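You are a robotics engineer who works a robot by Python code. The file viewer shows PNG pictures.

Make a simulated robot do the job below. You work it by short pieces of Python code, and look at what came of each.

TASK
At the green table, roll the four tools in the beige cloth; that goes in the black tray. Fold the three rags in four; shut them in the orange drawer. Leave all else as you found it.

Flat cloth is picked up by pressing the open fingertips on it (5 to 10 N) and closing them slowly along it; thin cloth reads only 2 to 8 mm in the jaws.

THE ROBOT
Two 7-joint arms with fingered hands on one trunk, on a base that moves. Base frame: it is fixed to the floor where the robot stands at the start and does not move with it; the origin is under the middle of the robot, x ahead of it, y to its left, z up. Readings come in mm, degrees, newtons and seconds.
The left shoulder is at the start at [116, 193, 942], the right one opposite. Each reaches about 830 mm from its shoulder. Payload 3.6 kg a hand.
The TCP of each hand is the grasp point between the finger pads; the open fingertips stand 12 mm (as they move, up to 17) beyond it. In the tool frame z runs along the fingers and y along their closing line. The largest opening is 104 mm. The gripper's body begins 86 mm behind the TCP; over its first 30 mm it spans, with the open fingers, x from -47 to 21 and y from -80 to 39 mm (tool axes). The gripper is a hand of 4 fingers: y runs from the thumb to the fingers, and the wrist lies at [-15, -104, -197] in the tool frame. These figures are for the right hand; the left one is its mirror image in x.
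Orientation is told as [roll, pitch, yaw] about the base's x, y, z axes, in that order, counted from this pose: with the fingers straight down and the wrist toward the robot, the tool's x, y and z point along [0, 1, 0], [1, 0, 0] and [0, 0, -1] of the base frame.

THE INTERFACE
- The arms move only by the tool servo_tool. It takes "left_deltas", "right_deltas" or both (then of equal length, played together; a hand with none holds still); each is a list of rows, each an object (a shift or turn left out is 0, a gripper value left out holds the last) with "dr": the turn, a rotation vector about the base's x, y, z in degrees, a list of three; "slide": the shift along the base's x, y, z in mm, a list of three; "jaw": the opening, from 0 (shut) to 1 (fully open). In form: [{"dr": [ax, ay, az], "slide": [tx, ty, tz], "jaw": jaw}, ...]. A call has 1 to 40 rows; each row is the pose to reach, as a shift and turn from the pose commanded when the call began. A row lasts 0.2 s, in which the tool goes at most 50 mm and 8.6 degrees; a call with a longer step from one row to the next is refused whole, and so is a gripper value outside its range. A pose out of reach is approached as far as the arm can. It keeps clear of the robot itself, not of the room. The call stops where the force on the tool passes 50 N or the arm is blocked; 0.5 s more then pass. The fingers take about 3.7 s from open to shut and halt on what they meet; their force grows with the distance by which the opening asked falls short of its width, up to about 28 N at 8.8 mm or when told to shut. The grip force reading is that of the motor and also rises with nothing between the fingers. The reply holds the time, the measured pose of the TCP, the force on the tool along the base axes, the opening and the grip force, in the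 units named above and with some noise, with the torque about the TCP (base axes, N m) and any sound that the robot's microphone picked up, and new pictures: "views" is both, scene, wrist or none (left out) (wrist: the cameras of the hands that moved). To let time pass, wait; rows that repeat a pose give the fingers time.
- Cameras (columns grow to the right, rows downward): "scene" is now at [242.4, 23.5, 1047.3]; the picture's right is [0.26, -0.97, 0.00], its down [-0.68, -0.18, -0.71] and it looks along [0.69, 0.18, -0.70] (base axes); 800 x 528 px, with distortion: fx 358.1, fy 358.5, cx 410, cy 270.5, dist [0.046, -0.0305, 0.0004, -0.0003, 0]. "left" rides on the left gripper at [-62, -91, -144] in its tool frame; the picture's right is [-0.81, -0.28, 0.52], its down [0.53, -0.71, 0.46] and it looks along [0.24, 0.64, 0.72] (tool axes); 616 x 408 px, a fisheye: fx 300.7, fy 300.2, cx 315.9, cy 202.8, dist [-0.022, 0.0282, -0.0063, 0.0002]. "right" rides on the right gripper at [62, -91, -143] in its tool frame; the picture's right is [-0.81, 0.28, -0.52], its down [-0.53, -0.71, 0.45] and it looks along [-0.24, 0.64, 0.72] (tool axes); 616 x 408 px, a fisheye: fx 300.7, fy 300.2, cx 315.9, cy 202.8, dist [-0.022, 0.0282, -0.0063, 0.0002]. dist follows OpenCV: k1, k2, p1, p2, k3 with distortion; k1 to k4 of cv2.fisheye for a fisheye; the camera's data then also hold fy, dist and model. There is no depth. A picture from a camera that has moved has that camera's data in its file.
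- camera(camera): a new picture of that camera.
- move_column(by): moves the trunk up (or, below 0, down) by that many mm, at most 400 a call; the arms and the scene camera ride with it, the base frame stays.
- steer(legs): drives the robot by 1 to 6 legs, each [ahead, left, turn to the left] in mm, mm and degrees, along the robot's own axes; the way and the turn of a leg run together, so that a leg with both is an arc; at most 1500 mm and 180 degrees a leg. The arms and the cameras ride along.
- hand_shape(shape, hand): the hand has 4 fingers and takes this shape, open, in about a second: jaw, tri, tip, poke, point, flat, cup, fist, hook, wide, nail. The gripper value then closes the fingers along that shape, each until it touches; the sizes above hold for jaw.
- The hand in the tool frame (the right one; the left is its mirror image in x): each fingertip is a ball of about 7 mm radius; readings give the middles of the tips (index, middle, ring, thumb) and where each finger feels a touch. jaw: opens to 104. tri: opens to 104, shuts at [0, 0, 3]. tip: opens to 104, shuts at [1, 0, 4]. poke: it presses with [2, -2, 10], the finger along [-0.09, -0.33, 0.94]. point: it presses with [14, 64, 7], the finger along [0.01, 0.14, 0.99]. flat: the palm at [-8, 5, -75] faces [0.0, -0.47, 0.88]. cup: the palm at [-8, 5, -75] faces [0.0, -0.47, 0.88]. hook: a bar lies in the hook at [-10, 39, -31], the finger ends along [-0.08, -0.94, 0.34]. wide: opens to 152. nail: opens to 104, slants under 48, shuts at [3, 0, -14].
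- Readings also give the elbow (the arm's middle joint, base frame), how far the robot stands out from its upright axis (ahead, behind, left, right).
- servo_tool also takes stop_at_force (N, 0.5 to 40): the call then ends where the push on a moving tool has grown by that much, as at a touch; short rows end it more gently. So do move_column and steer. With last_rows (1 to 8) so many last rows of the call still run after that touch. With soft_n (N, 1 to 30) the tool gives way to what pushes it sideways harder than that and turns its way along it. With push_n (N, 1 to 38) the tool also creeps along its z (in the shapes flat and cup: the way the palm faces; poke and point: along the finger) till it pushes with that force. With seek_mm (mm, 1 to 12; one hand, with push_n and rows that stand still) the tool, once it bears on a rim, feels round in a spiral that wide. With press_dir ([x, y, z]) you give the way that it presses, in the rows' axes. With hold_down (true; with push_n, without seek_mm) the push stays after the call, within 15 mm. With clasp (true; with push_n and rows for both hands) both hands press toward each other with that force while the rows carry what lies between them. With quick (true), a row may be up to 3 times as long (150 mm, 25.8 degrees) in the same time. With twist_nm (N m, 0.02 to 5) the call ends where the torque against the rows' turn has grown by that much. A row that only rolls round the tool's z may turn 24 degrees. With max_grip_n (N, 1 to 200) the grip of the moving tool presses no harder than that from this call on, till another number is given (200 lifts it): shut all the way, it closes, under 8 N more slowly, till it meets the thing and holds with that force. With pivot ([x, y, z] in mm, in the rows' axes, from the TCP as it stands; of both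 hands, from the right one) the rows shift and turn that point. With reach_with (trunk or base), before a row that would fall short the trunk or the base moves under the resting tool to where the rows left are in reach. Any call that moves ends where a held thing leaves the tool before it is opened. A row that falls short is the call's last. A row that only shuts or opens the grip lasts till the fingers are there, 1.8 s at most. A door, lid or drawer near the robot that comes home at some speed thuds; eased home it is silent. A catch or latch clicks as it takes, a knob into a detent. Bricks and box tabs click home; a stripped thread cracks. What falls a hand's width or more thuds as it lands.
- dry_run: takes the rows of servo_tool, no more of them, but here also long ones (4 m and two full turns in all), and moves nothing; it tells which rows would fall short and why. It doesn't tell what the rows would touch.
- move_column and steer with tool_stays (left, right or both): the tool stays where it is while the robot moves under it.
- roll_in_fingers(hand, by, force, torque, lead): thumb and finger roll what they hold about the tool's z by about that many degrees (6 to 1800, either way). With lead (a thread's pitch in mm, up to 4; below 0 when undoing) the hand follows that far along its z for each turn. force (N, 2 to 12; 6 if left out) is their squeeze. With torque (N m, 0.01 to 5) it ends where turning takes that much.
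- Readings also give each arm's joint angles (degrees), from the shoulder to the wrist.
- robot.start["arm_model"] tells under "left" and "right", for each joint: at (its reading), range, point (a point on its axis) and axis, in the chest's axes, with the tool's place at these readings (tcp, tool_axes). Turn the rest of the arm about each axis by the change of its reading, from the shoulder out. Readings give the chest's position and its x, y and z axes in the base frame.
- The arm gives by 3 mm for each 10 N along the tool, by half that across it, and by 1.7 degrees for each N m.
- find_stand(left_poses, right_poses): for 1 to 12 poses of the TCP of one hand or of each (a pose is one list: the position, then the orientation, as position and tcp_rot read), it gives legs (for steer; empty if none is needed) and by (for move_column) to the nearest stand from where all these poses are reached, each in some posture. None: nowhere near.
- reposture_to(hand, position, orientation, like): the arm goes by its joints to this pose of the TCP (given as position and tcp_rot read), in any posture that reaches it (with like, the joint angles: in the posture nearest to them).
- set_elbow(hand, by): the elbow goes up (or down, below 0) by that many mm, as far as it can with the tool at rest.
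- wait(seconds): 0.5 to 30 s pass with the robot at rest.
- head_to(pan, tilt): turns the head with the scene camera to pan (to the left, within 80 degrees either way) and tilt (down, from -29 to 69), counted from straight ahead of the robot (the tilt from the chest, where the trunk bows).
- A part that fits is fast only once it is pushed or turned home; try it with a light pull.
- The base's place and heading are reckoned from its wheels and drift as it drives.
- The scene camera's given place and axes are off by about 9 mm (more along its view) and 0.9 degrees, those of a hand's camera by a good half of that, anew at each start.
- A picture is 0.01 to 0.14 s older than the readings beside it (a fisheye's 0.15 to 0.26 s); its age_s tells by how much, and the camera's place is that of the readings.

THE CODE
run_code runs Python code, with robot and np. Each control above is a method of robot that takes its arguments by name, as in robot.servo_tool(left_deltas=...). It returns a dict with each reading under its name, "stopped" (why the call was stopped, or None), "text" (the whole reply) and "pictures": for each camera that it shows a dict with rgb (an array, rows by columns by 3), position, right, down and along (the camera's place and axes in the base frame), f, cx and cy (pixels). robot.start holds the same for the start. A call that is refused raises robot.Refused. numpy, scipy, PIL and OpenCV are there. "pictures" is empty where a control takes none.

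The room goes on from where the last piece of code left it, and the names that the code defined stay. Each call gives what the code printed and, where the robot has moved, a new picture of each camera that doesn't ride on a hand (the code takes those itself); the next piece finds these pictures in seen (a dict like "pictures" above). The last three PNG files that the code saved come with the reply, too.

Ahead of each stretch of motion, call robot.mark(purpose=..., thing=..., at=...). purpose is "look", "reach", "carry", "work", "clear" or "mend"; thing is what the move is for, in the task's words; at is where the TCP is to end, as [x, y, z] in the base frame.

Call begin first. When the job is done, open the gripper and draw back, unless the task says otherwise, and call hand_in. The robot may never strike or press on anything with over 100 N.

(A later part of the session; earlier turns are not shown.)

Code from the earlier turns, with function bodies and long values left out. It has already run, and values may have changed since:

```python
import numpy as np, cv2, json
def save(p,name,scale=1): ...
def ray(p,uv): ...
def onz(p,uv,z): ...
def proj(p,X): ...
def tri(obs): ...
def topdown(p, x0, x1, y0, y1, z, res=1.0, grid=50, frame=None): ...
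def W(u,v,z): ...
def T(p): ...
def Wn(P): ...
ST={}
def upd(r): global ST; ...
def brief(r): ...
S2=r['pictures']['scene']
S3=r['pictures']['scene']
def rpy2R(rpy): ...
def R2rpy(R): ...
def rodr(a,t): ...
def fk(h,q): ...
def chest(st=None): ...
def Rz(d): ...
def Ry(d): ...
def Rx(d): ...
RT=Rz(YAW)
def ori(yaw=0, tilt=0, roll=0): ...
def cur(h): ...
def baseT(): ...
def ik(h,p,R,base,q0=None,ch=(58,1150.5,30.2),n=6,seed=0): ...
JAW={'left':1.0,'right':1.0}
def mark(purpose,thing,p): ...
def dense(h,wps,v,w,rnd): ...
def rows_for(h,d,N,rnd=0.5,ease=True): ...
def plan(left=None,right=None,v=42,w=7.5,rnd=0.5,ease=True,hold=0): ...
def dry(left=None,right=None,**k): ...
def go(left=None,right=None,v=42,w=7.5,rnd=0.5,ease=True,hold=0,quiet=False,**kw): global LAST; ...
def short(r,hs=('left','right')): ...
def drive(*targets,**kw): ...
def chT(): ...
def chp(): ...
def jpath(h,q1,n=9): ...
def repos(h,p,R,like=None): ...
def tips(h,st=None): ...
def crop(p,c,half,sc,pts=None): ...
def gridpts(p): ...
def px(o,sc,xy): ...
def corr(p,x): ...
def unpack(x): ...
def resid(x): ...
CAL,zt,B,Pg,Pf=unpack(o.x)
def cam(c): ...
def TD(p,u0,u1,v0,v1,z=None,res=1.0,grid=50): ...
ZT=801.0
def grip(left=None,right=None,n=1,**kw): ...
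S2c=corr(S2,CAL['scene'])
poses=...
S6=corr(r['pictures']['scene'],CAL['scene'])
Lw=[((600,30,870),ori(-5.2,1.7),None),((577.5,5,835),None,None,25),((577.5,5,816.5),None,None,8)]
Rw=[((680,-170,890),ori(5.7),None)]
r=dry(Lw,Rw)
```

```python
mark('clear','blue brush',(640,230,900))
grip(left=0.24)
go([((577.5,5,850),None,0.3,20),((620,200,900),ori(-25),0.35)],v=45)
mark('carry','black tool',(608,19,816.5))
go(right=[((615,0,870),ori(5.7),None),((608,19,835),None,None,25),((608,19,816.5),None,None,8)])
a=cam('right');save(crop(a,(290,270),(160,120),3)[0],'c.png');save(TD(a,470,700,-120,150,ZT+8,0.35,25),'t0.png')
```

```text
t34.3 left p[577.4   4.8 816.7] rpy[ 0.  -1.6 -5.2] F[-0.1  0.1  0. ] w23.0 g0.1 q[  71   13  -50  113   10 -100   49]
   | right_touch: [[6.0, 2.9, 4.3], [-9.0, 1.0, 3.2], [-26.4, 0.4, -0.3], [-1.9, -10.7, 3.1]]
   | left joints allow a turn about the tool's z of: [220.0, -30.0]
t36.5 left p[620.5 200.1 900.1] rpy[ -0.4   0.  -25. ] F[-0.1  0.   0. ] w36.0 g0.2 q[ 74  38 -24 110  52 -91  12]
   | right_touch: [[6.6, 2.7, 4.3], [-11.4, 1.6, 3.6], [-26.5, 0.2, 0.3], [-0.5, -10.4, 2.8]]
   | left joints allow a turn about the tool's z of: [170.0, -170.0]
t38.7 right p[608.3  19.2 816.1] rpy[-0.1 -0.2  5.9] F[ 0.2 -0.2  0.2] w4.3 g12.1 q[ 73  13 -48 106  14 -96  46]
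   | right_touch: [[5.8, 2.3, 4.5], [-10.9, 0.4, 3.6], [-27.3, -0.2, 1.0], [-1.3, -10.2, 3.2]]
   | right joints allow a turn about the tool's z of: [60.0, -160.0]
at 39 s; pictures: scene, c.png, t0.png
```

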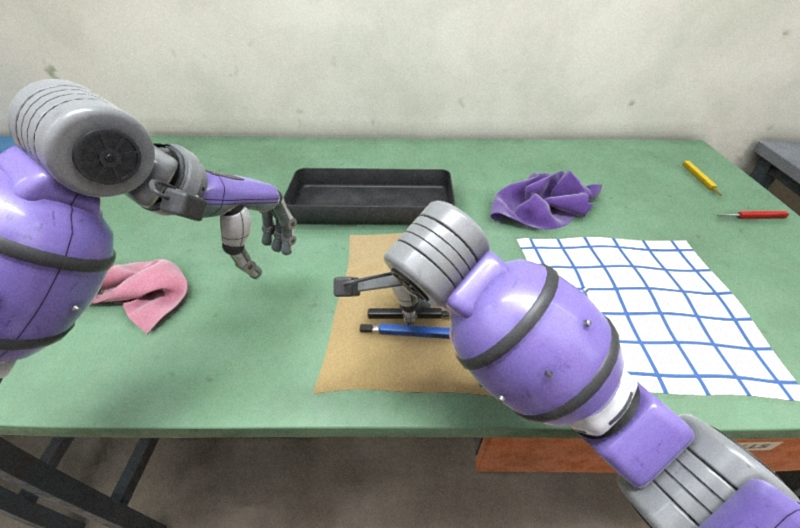

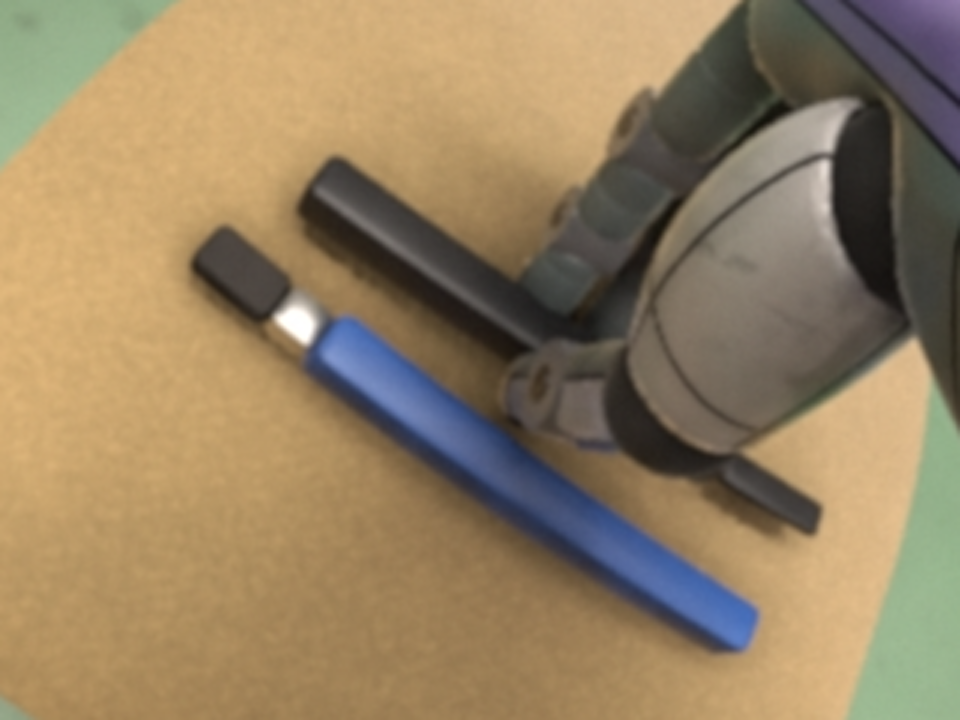

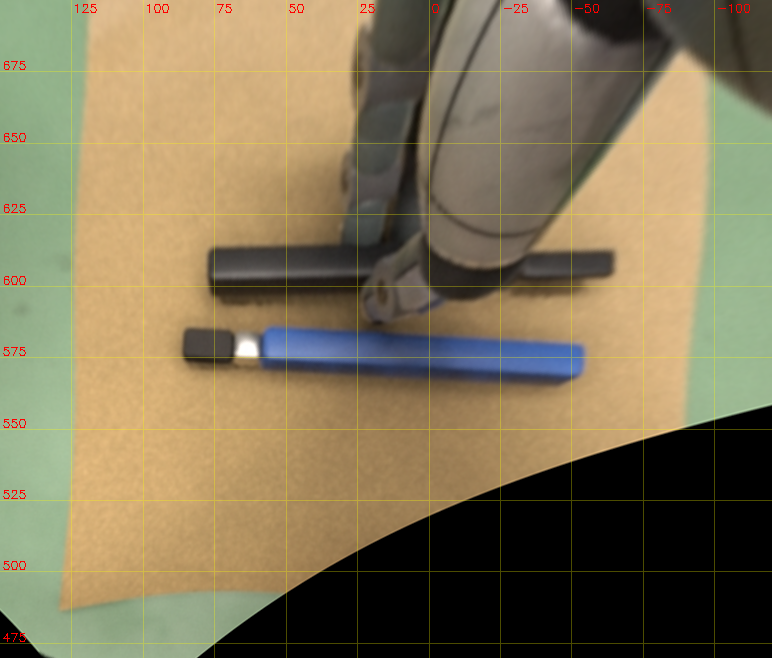

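```python
mark('clear','black tool',(620,-60,900))
go(right=[((608,19,815.2),None,None)],quiet=True) if False else None
grip(right=0.19)
C=(335,-470,-30)
for h,p,R in [('left',(1018,-630,814),ori(-90)),('right',(872,-672,814),ori(3))]:
    q,e,mg,el=ik(h,p,R,C,ch=chp(),n=1); print('  ',h,p,q.round(),round(e,1),round(mg),el.round())
go(left=[((660,250,905),ori(-50),0.35)],right=[((608,19,850),None,0.2,20),((610,-90,900),ori(25),0.35)],v=45)
S7=cam('scene');save(TD(S7,450,850,-150,200,ZT+8,0.4,25),'t0.png')
```

```text
t40.0 right p[608.5  18.9 816.5] rpy[-0.1 -0.2  5.9] F[ 0.1 -0.1  0. ] w17.6 g0.1 q[ 73  13 -48 106  14 -96  46]
   | right joints allow a turn about the tool's z of: [60.0, -160.0]
   left (1018, -630, 814) [100.  32. -58.  51.  92. -68. -53.] 0.0 47 [ 803. -350. 1013.]
   right (872, -672, 814) [ 96.  13. -73.  90.  41. -70.  39.] 0.0 36 [ 533. -857.  975.]
t41.8 left p[659.8 250.6 905.4] rpy[  0.3   0.  -50.2] F[-0.3  0.1 -0.3] w36.0 g0.1 q[ 83  39 -23  86  70 -89 -27]
t41.8 right p[609.7 -90.  900.5] rpy[ 0.3 -0.1 25.1] F[-0.1 -0.2  0. ] w33.8 g0.0 q[ 77  29 -31 114  43 -96  21]
   | left joints allow a turn about the tool's z of: [70.0, -200.0]
   | right joints allow a turn about the tool's z of: [160.0, -190.0]
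at 42 s; pictures: scene, t0.png
```

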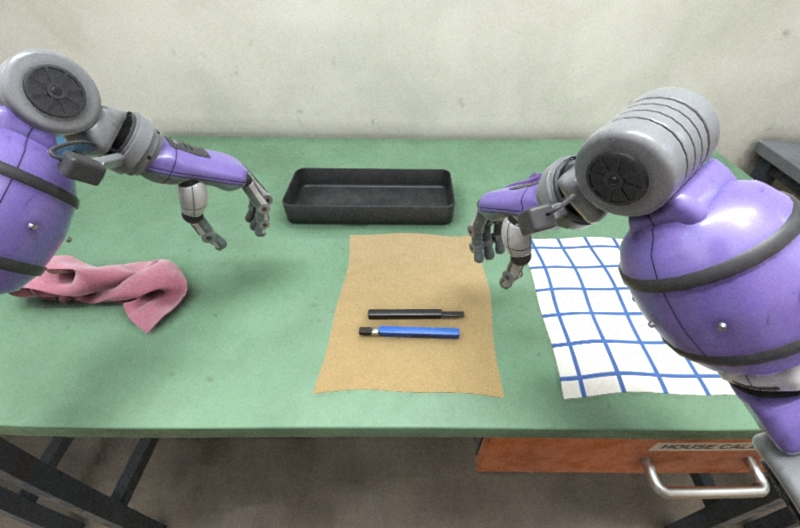

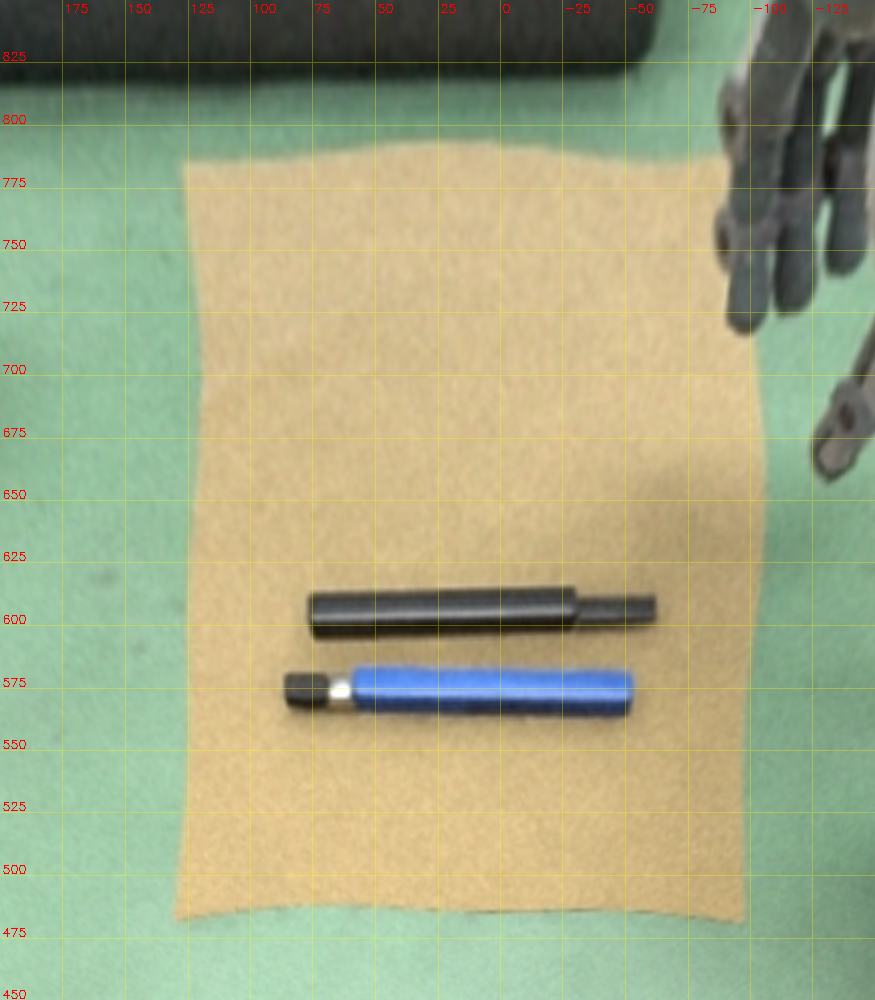

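```python
mark('reach','yellow and red tools',(1018,-630,850))
r=drive((322,-470,-30)); S8=corr(r['pictures']['scene'],CAL['scene'])
save(TD(S8,700,1200,-850,-400,ZT+6,0.5),'t0.png')
```

```text
base [ 324.48 -468.5   -29.2 ]
t46.0 left p[ 959.4 -553.9  905.5] rpy[  0.3  -0.1 -79.5] F[-0.2 -0.   0. ] w36.0 g0.1 q[ 83  39 -23  86  70 -89 -27]
t46.0 right p[ 749.  -825.8  900.5] rpy[ 0.2 -0.1 -4.3] F[ 0.1 -0.4 -0.1] w33.8 g0.0 q[ 77  29 -31 114  43 -96  21]
at 46 s; pictures: scene, t0.png
```

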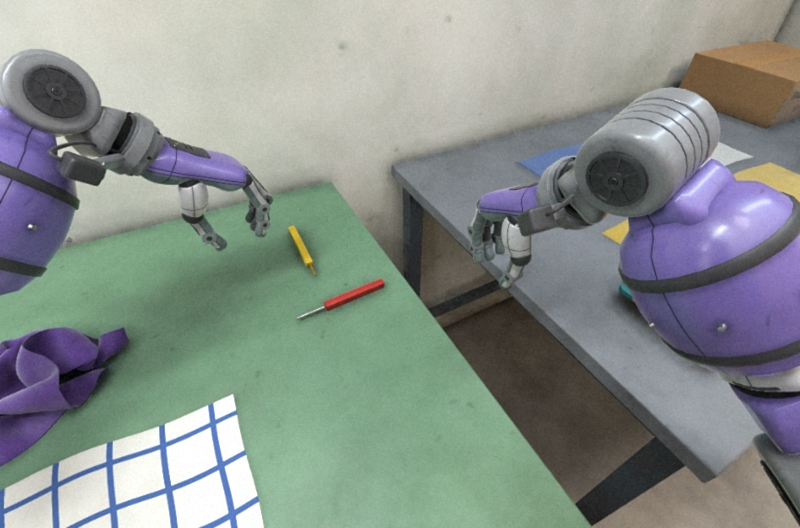

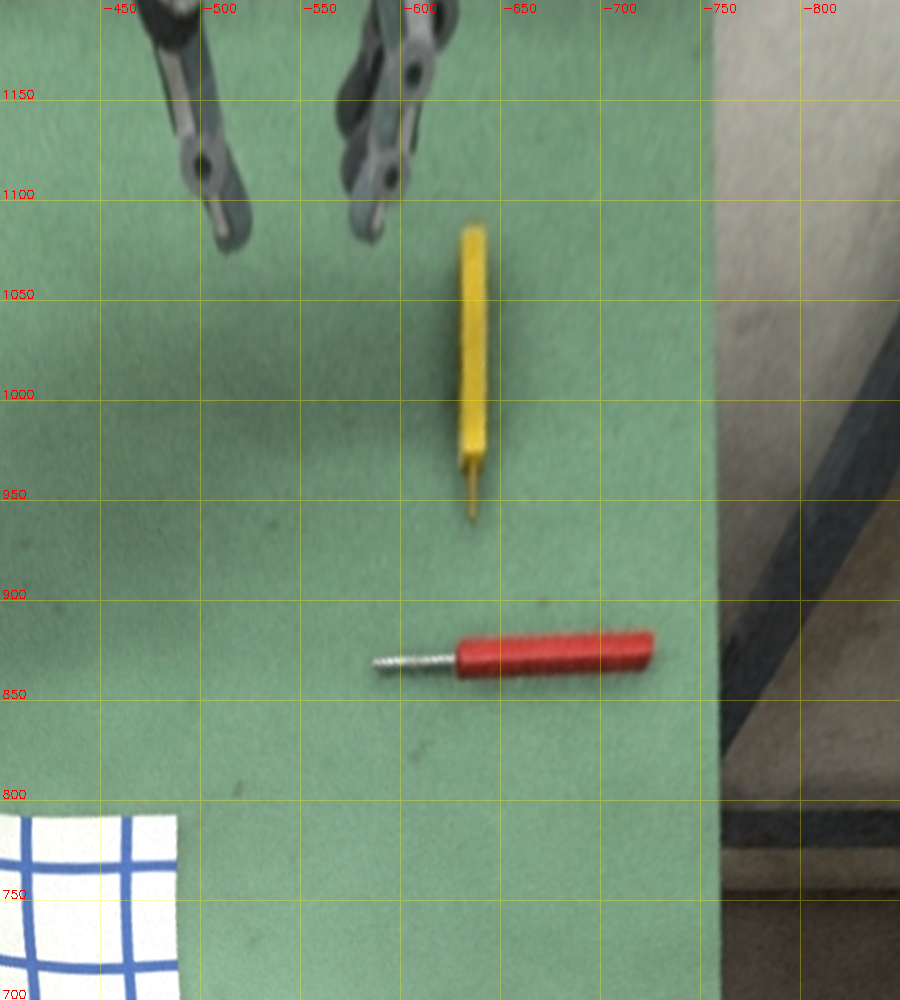

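```python
Lw=[((1015,-630,865),ori(-90),0.35),((1021,-636,840),None,None,25),((1021,-636,826),None,None,12)]
Rw=[((865,-685,865),ori(2.2),0.35),((873,-670,840),None,None,25),((873,-670,826),None,None,12)]
r=dry(Lw,Rw)
if 'short' not in r['text']:
    go(Lw,Rw)
    a=cam('left');b=cam('right')
    save(np.hstack([TD(a,920,1120,-720,-550,ZT+6,0.3,25),TD(b,770,970,-770,-570,ZT+6,0.3,25)]),'t0.png')
```

```text
rows 8 every row is in reach
left fingertips at the last pose, as now bent (base frame): [[1183.0, -264.0, 822.0], [1199.0, -258.0, 822.0], [1215.0, -253.0, 826.0], [1170.0, -214.0, 823.0]]
right fingertips at the last pose, as now bent (base frame): [[1074.0, -307.0, 822.0], [1080.0, -323.0, 822.0], [1087.0, -337.0, 826.0], [1029.0, -332.0, 823.0]]
t48.0 left p[1021.3 -636.8  826.3] rpy[  0.1   0.2 -89.7] F[-0.1  0.1  0. ] w36.0 g0.1 q[ 98  20 -31  40  68 -79 -59]
t48.0 right p[ 873.6 -670.6  825.6] rpy[ 0.1 -0.2  2.2] F[ 0.1 -0.1 -0.1] w33.8 g0.0 q[ 84   5 -52  87  29 -80  25]
   | left joints allow a turn about the tool's z of: [0.0, -140.0]
   | right joints allow a turn about the tool's z of: [90.0, -90.0]
at 48 s; pictures: scene, t0.png
```

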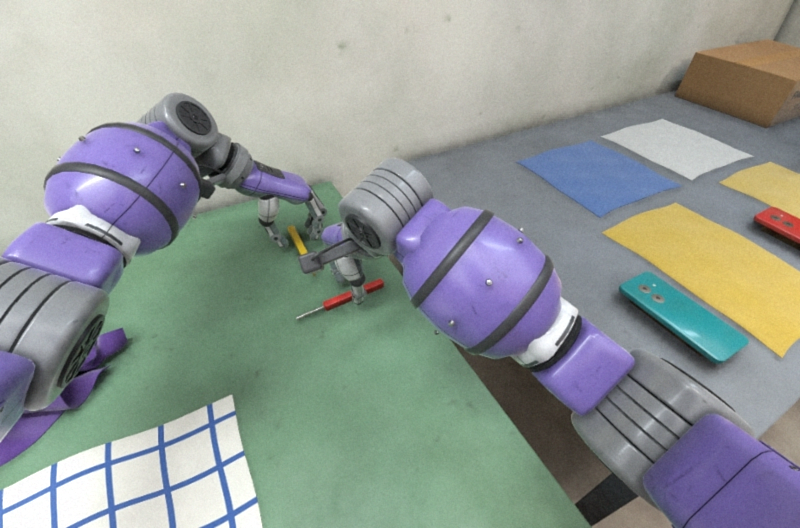

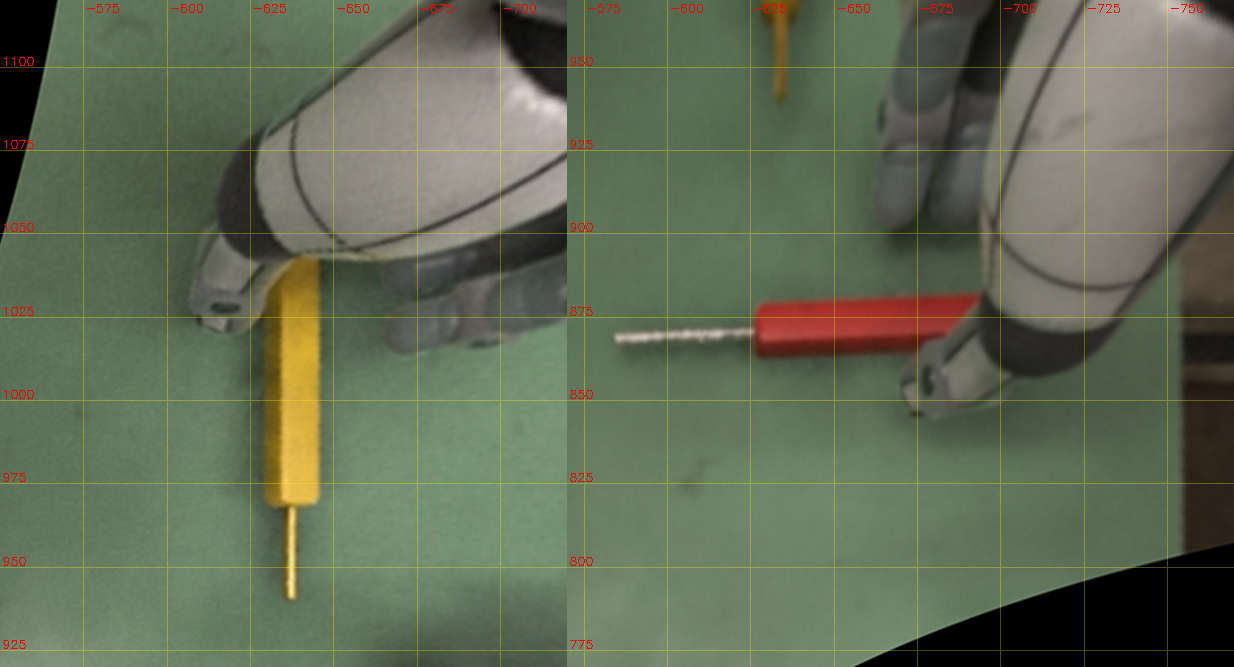

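```python
go([((1021,-637,814.3),None,None)],[((873.5,-670,814.3),None,None)],v=6)
r=grip(0,0,n=2,max_grip_n=12)
ok=r['left_width']>2 and r['right_width']>2
if ok:
    mark('carry','yellow and red tools',(590,12,835))
    pl,_=cur('left');pr,_=cur('right')
    go([(pl+[0,0,20],None,None,12),((965,-560,905),ori(-65),None)],[(pr+[0,0,20],None,None,12),((780,-800,900),ori(-10),None)],v=35)
    a=cam('left');b=cam('right')
    save(np.hstack([crop(a,(320,270),(120,100),3.3)[0],crop(b,(310,260),(120,100),3.3)[0]]),'c.png')
```

```text
t49.1 left p[1020.8 -637.6  814.1] rpy[  0.    0.2 -89.7] F[ 0.1 -0.   0.1] w36.0 g0.0 q[ 97  19 -31  38  67 -78 -60]
t49.1 right p[ 873.8 -670.6  814.1] rpy[ 0.1 -0.1  2.2] F[-0.  -0.1 -0.2] w33.8 g0.0 q[ 83   5 -52  87  29 -79  25]
   | left joints allow a turn about the tool's z of: [0.0, -140.0]
   | right joints allow a turn about the tool's z of: [90.0, -80.0]
t51.1 left p[1021.1 -637.3  814.3] rpy[  0.1   0.2 -89.7] F[0.  0.  1.3] w5.4 g11.7 q[ 97  19 -31  38  67 -78 -60]
t51.1 right p[ 873.7 -670.5  814.4] rpy[ 0.1 -0.2  2.2] F[-0.2  0.2  0. ] w5.0 g11.7 q[ 83   5 -52  87  29 -79  25]
   | left_touch: [[-7.3, 3.0, 4.7], [11.8, 1.5, 3.0], [26.7, -0.2, 1.3], [-0.7, -9.2, 3.0]]
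   | right_touch: [[6.2, 8.4, 4.6], [-10.5, 5.1, 3.9], [-26.8, 1.9, 1.8], [0.0, -5.0, 3.3]]
   | left joints allow a turn about the tool's z of: [0.0, -140.0]
   | right joints allow a turn about the tool's z of: [90.0, -80.0]
t53.2 left p[ 964.4 -559.5  905. ] rpy[ -0.1   0.  -65.2] F[ 0.2 -0.2  0. ] w4.7 g11.9 q[ 81  39 -23  92  62 -87 -11]
t53.2 right p[ 779.3 -800.2  900.2] rpy[  0.1   0.2 -10.2] F[ 0.1 -0.  -0.4] w5.8 g12.3 q[ 82  25 -39 110  37 -97  31]
   | left_touch: [[-6.7, 3.6, 4.1], [11.3, 1.4, 2.9], [27.3, -0.9, 2.0], [0.4, -10.5, 3.6]]
   | right_touch: [[6.5, 8.2, 4.0], [-9.8, 6.0, 4.2], [-27.2, 3.1, 1.0], [-1.3, -4.7, 3.5]]
   | left joints allow a turn about the tool's z of: [80.0, -80.0]
   | right joints allow a turn about the tool's z of: [150.0, -150.0]
at 53 s; pictures: scene, c.png
```

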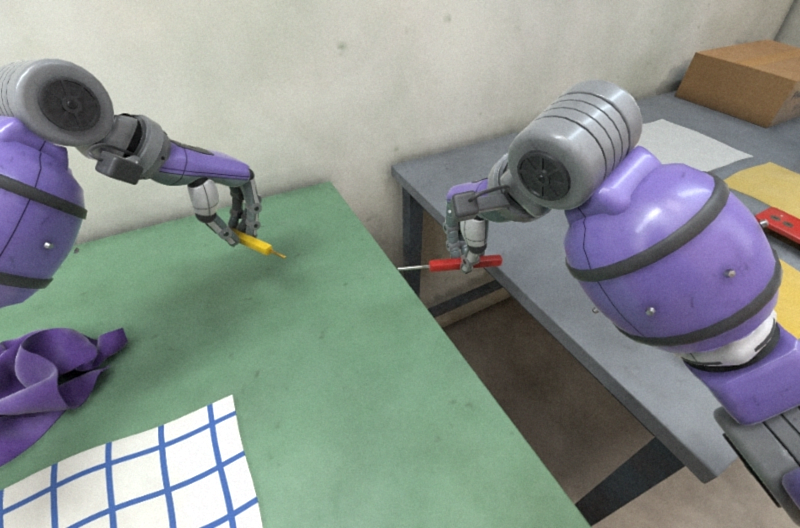

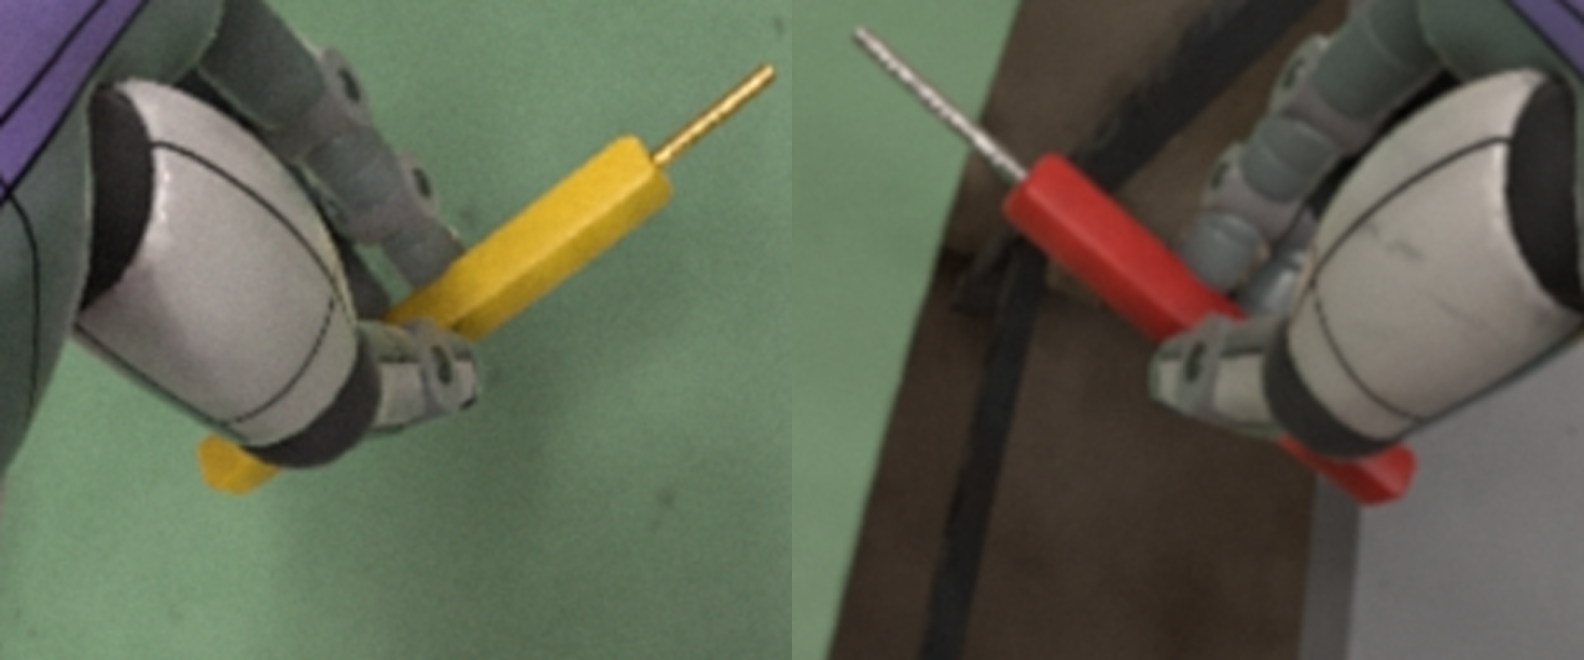

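```python
def toolplane(p,h,uv,zt):
    P=np.array(ST[h+'_position']);R=rpy2R(ST[h+'_tcp_rot']);d=ray(p,uv)@R;o=(p['position']-P)@R
    return o+d*((zt-o[2])/d[:,2])[:,None]
print(toolplane(a,'left',[px((200,170),3.3,(772,68)),px((200,170),3.3,(657,162)),px((200,170),3.3,(222,466))],6.5))
print(toolplane(b,'right',[px((190,160),3.3,(857-792,33)),px((190,160),3.3,(1025-792,178)),px((190,160),3.3,(1392-792,476))],6.5))
r=drive((60,15,0)); S9=corr(r['pictures']['scene'],CAL['scene'])
save(TD(S9,450,850,-150,200,ZT+8,0.4,25),'t0.png')
```

```text
[[-80.81   6.45   6.5 ]
 [-53.26   2.68   6.5 ]
 [ 53.42  -8.68   6.5 ]]
[[ 84.35  16.84   6.5 ]
 [ 43.07   9.89   6.5 ]
 [-50.78  -6.63   6.5 ]]
base [72.   16.96 -0.3 ]
t57.6 left p[675.9 247.3 904.6] rpy[ -0.1   0.  -36.4] F[-0.1  0.1 -0.2] w4.7 g11.7 q[ 81  39 -23  91  62 -87 -12]
t57.6 right p[629.6 -52.4 900.3] rpy[-0.   0.2 18.7] F[ 0.1 -0.  -0.4] w5.0 g11.8 q[ 82  25 -39 110  37 -97  31]
   | left_touch: [[-5.2, 2.0, 3.4], [10.8, 0.8, 2.4], [28.6, -0.3, 1.1], [0.5, -9.7, 2.7]]
   | right_touch: [[5.7, 7.6, 4.4], [-9.4, 4.9, 4.4], [-26.5, 3.0, 1.9], [-1.3, -4.8, 2.8]]
at 58 s; pictures: scene, t0.png
```

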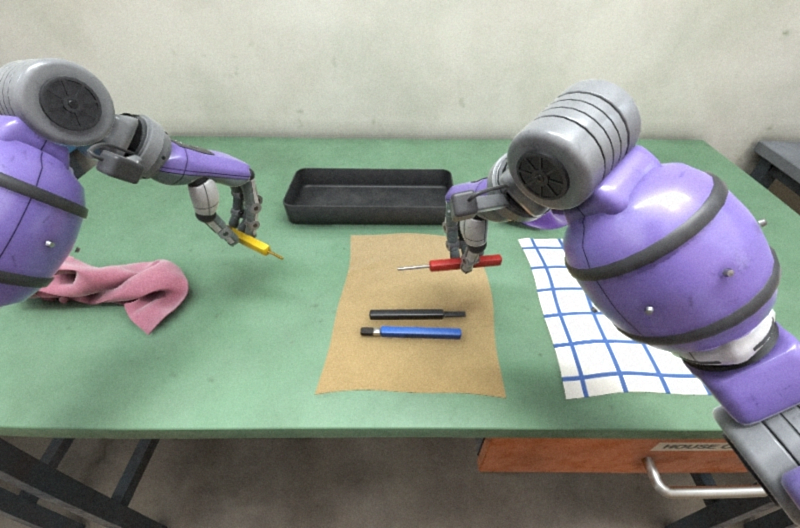

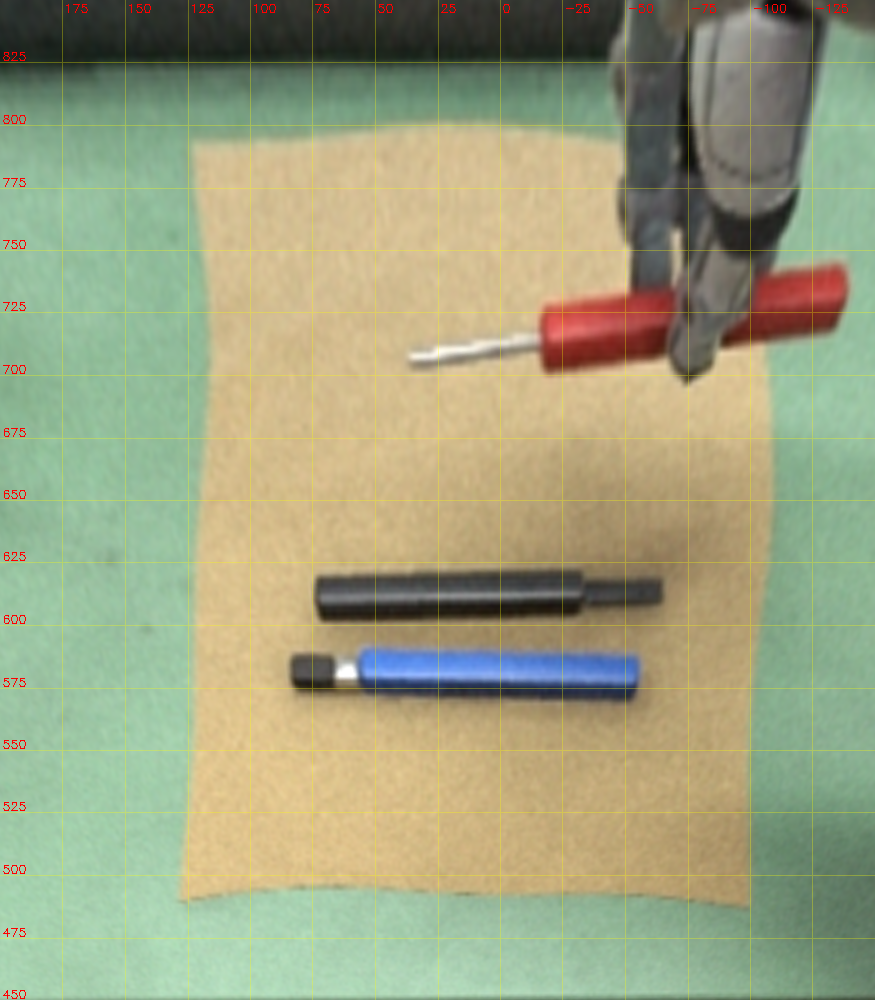

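```python
mark('carry','red tool',(594.3,-2,829))
go(right=[((596,-6,865),ori(9.9),None),((594.3,-2,845),None,None,20),((594.3,-2,828.5),None,None,7)])
grip(right=0.2)
mark('clear','red tool',(560,-150,880))
go(right=[((594.3,-2,855),None,0.25,20),((560,-170,885),ori(5),0.3)],v=45)
S10=cam('scene');save(TD(S10,450,850,-150,200,ZT+8,0.4,25),'t0.png')
```

```text
t59.1 right p[594.2  -1.7 827.8] rpy[ 0.1  0.3 10.1] F[ 0.1  0.1 -0.2] w5.0 g12.1 q[ 74  19 -48 113  21 -97  45]
   | left_touch: [[-6.8, 2.0, 4.1], [10.0, 0.9, 3.1], [27.8, -0.8, 2.5], [0.7, -11.1, 3.4]]
   | right_touch: [[7.0, 7.3, 3.3], [-10.0, 5.4, 3.6], [-25.7, 3.2, 2.1], [-1.1, -5.3, 3.4]]
   | right joints allow a turn about the tool's z of: [30.0, -210.0]
t60.6 right p[594.3  -1.8 828. ] rpy[ 0.1  0.3 10.1] F[-0.  -0.1 -0.1] w20.2 g0.1 q[ 74  19 -48 113  21 -97  45]
   | left_touch: [[-6.0, 1.1, 4.3], [9.7, 0.9, 3.2], [27.0, -1.2, 2.0], [1.2, -11.5, 3.0]]
   | right joints allow a turn about the tool's z of: [30.0, -210.0]
t62.6 right p[ 559.9 -169.8  885.8] rpy[-0.  -0.3  4.9] F[-0.2  0.3 -0.2] w29.9 g0.1 q[ 66  44 -26 130  40 -99  41]
   | left_touch: [[-6.0, 1.8, 4.4], [9.9, 0.0, 3.3], [26.4, -0.6, 2.5], [1.2, -11.2, 2.7]]
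   | right joints allow a turn about the tool's z of: [110.0, -220.0]
at 63 s; pictures: scene, t0.png
```

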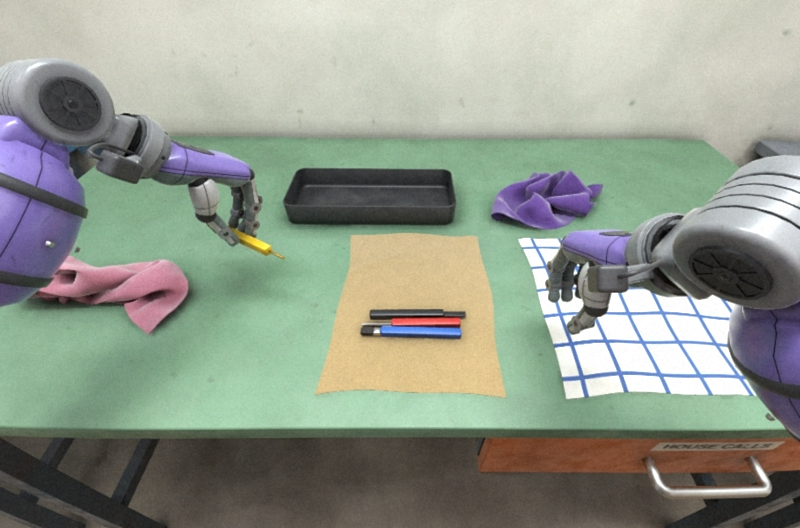

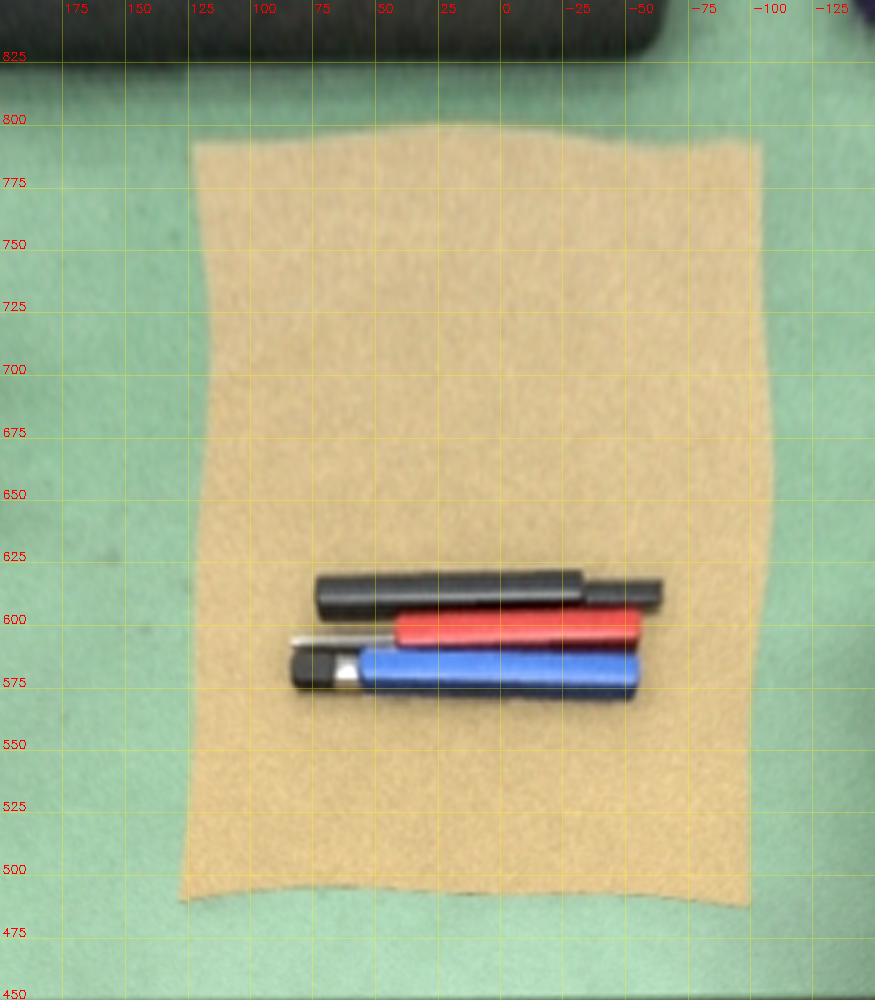

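```python
mark('carry','yellow tool',(591.7,18,828))
go(left=[((595,30,868),ori(-6.4),None),((591.7,18,845),None,None,20),((591.7,18,828.3),None,None,7)])
grip(left=0.2)
mark('reach','beige cloth',(526,100,818))
Lw=[((591.7,18,853),None,0.25,20),((540,105,865),ori(-3,2),0.25),((526,100,835),None,None,25)]
Rw=[((530,-110,870),ori(3,2),0.25),((523,-72,835),None,None,25)]
r=dry(Lw,Rw)
if 'short' not in r['text']:
    go(Lw,Rw)
    a=cam('left');b=cam('right')
    save(np.hstack([TD(a,450,680,-120,160,ZT+2,0.4,25),TD(b,450,680,-120,160,ZT+2,0.4,25)]),'t0.png')
```

```text
t65.2 left p[591.5  17.7 828.6] rpy[ 0.3  0.1 -6.7] F[ 0.1 -0.   0.1] w4.7 g11.8 q[  73   14  -48  112   15 -101   47]
   | left_touch: [[-6.2, 2.3, 4.0], [9.5, 1.3, 3.1], [27.9, -1.0, 2.1], [-0.1, -9.7, 3.2]]
   | left joints allow a turn about the tool's z of: [220.0, -30.0]
t66.5 left p[591.5  17.8 828.5] rpy[ 0.3  0.1 -6.2] F[0.3 0.1 0.2] w22.0 g0.1 q[  73   14  -48  112   14 -101   47]
   | left joints allow a turn about the tool's z of: [220.0, -30.0]
rows 6 every row is in reach
left fingertips at the last pose, as now bent (base frame): [[477.0, 278.0, 832.0], [471.0, 294.0, 833.0], [467.0, 310.0, 836.0], [441.0, 273.0, 831.0]]
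right fingertips at the last pose, as now bent (base frame): [[533.0, 129.0, 831.0], [541.0, 114.0, 831.0], [548.0, 99.0, 834.0], [495.0, 106.0, 831.0]]
t68.3 left p[526.1  99.9 835.1] rpy[-0.3 -2.1 -3.5] F[ 0.   0.3 -0.2] w27.0 g0.1 q[  62   28  -42  134   16 -105   50]
t68.3 right p[523.1 -72.7 834.6] rpy[-0.1 -2.   2.6] F[-0.1  0.   0. ] w26.6 g0.0 q[  63   31  -44  135   18 -105   53]
   | left joints allow a turn about the tool's z of: [250.0, -10.0]
   | right joints allow a turn about the tool's z of: [10.0, -250.0]
at 68 s; pictures: scene, t0.png
```

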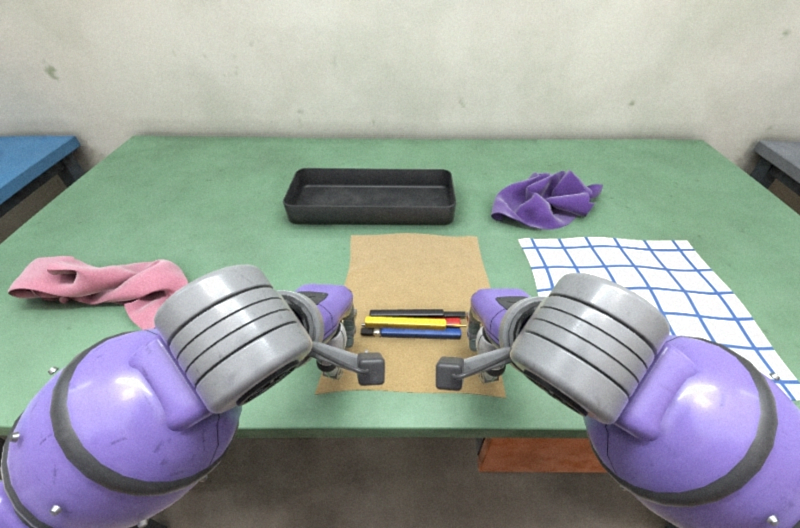

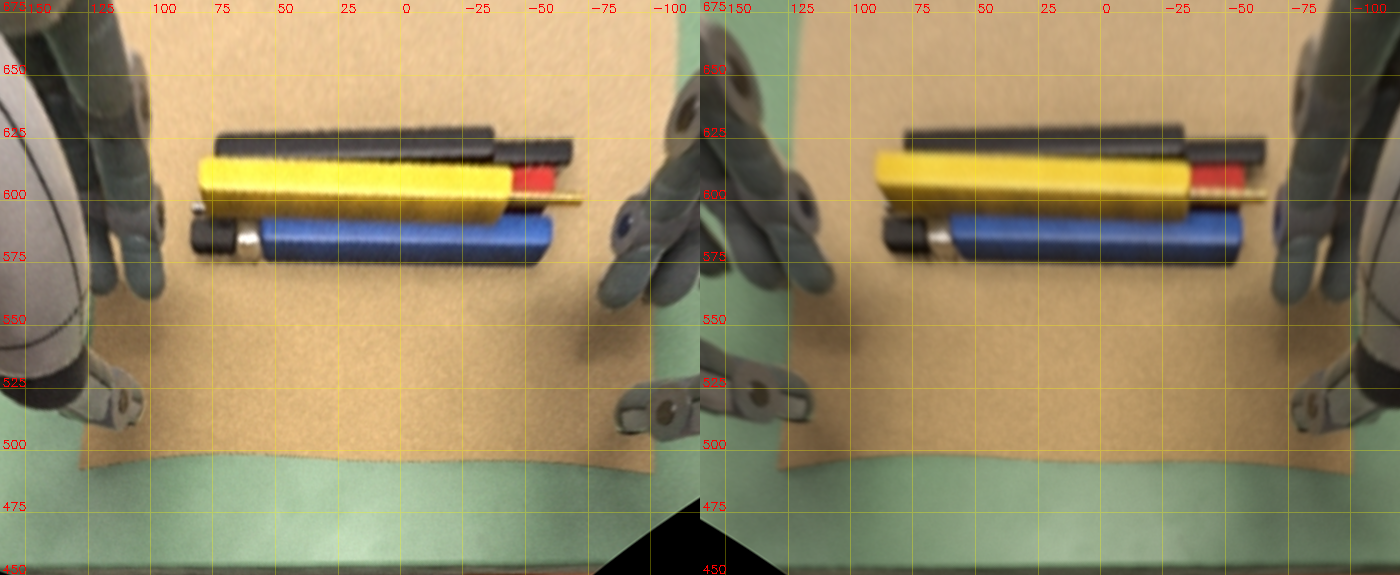

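```python
def pinch(hs,push=7,n=6,shift=None,pre=3,gn=20,**kw):
    # press the open tips on the cloth and close slowly; shift: TCP slide (table frame) during the closing
    a={}
    for h in hs:
        s_=np.array((shift or {}).get(h,(0,0,0)),float); j0=JAW[h]
        a[h+'_deltas']=[{'jaw':float(j0)} for _ in range(pre)]+[{'slide':[float(x) for x in RT@s_*(i+1)/n],'jaw':float(j0*(1-(i+1)/n))} for i in range(n)]
        a[h+'_deltas']+=[dict(a[h+'_deltas'][-1]) for _ in range(2)]
    r=upd(robot.servo_tool(**a,push_n=push,max_grip_n=gn,**kw))
    for h in hs: JAW[h]=0.0
    short(r,hs); 
    for h in hs: print(h,'tips',r[h+'_fingertips'])
    return r
def both(sc=3.3):
    a=cam('left');b=cam('right')
    save(np.hstack([crop(a,(330,270),(120,110),sc)[0],crop(b,(300,270),(120,110),sc)[0]]),'c.png');return a,b
go([((525,100,816.5),None,None)],[((522.5,-72,816.5),None,None)],v=8)
mark('work','beige cloth',(536,100,814))
pinch(['left','right'],shift={'left':(11,0,0),'right':(11,0,0)})
a,b=both()
```

```text
t69.5 left p[525.1 100.  816.3] rpy[-0.3 -2.  -3.5] F[-0.1  0.1  0.2] w27.0 g0.0 q[  59   29  -43  133   14 -102   50]
t69.5 right p[522.7 -72.1 816.6] rpy[-0.1 -2.   2.7] F[-0.  -0.1 -0.2] w26.6 g0.1 q[  61   32  -45  134   15 -102   53]
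   | left joints allow a turn about the tool's z of: [250.0, -20.0]
   | right joints allow a turn about the tool's z of: [20.0, -250.0]
t72.5 left p[536.8 100.2 811.7] rpy[-0.4 -2.3 -3.4] F[0.2 0.9 5.5] w4.0 g20.2 q[  60   29  -42  131   14 -100   49]
t72.5 right p[533.5 -71.8 810.3] rpy[ 0.  -2.3  2.7] F[-1.9 -1.   6.6] w6.8 g20.3 q[ 61  31 -44 131  15 -99  52]
   | left joints allow a turn about the tool's z of: [240.0, -20.0]
   | right joints allow a turn about the tool's z of: [20.0, -240.0]
left tips [[-7.0, 6.4, 2.4], [10.9, 6.0, 2.0], [27.7, 4.3, 0.3], [0.5, 1.1, -0.6]]
right tips [[5.9, 7.2, 1.4], [-11.0, 5.2, 0.9], [-28.2, 5.1, 0.3], [-1.1, 1.7, -2.1]]
at 73 s; pictures: scene, c.png
```

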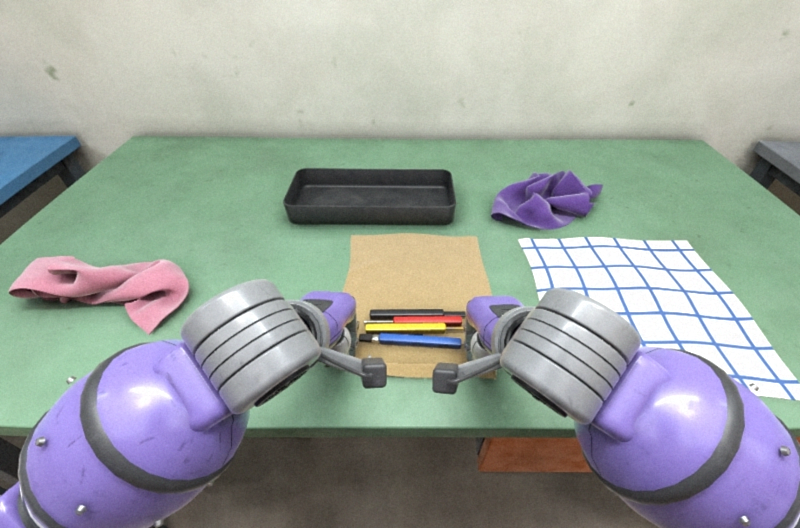

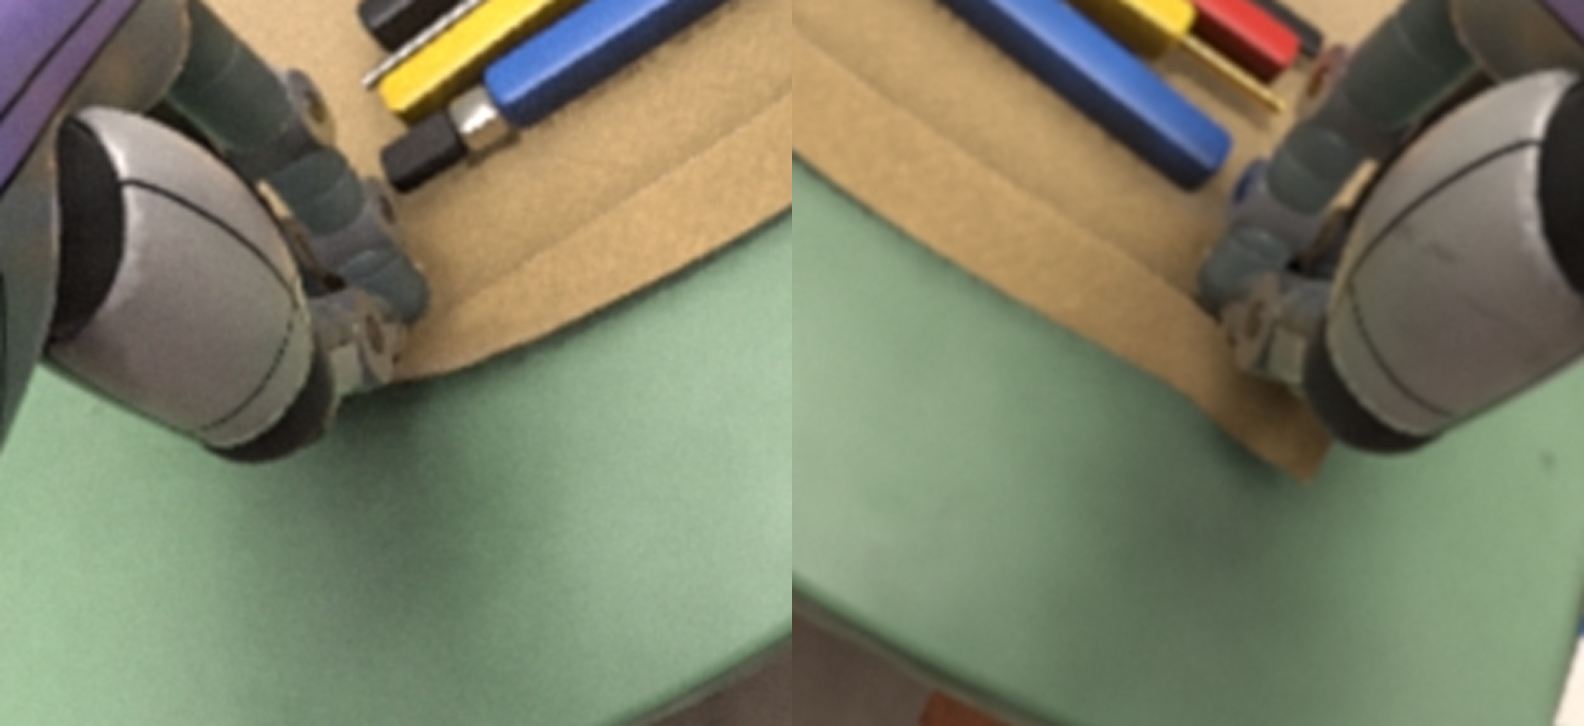

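```python
save(np.hstack([TD(a,450,680,-120,160,ZT+8,0.4,25),TD(b,450,680,-120,160,ZT+8,0.4,25)]),'t0.png')
mark('work','beige cloth',(545,100,838))
go([((544,100,838),ori(-3,-8),None)],[((541,-72,838),ori(3,-8),None)],v=8)
print(ST['left_fingertips'],ST['right_fingertips'])
a,b=both()
```

```text
t73.9 left p[541.7 100.6 828.4] rpy[ 0.2  5.7 -3. ] F[-0.  -0.1 -0.4] w2.5 g20.5 q[  66   25  -39  126   23 -109   47]
t73.9 right p[539.8 -71.8 827.4] rpy[0.1 5.7 2.9] F[ 0.2 -0.2 -0.4] w0.0 g4.0 q[  67   28  -41  126   25 -107   49]
   | left joints allow a turn about the tool's z of: [230.0, -10.0]
   | right joints allow a turn about the tool's z of: [100.0, -230.0]
   | stopped in row 4 (right hand): the held thing left the tool; the commanded pose is now the measured one
   stopped: stopped in row 4 (right hand): the held thing left the tool; the commanded pose is now the measured one
[[-6.3, 7.5, 3.1], [9.9, 4.6, 1.8], [28.1, 4.0, 0.2], [0.6, 1.7, -1.2]] [[6.6, 7.6, 5.6], [-10.7, 3.1, 4.0], [-28.1, 1.7, -0.9], [-0.1, -3.8, 3.4]]
at 74 s; pictures: scene, t0.png, c.png
```

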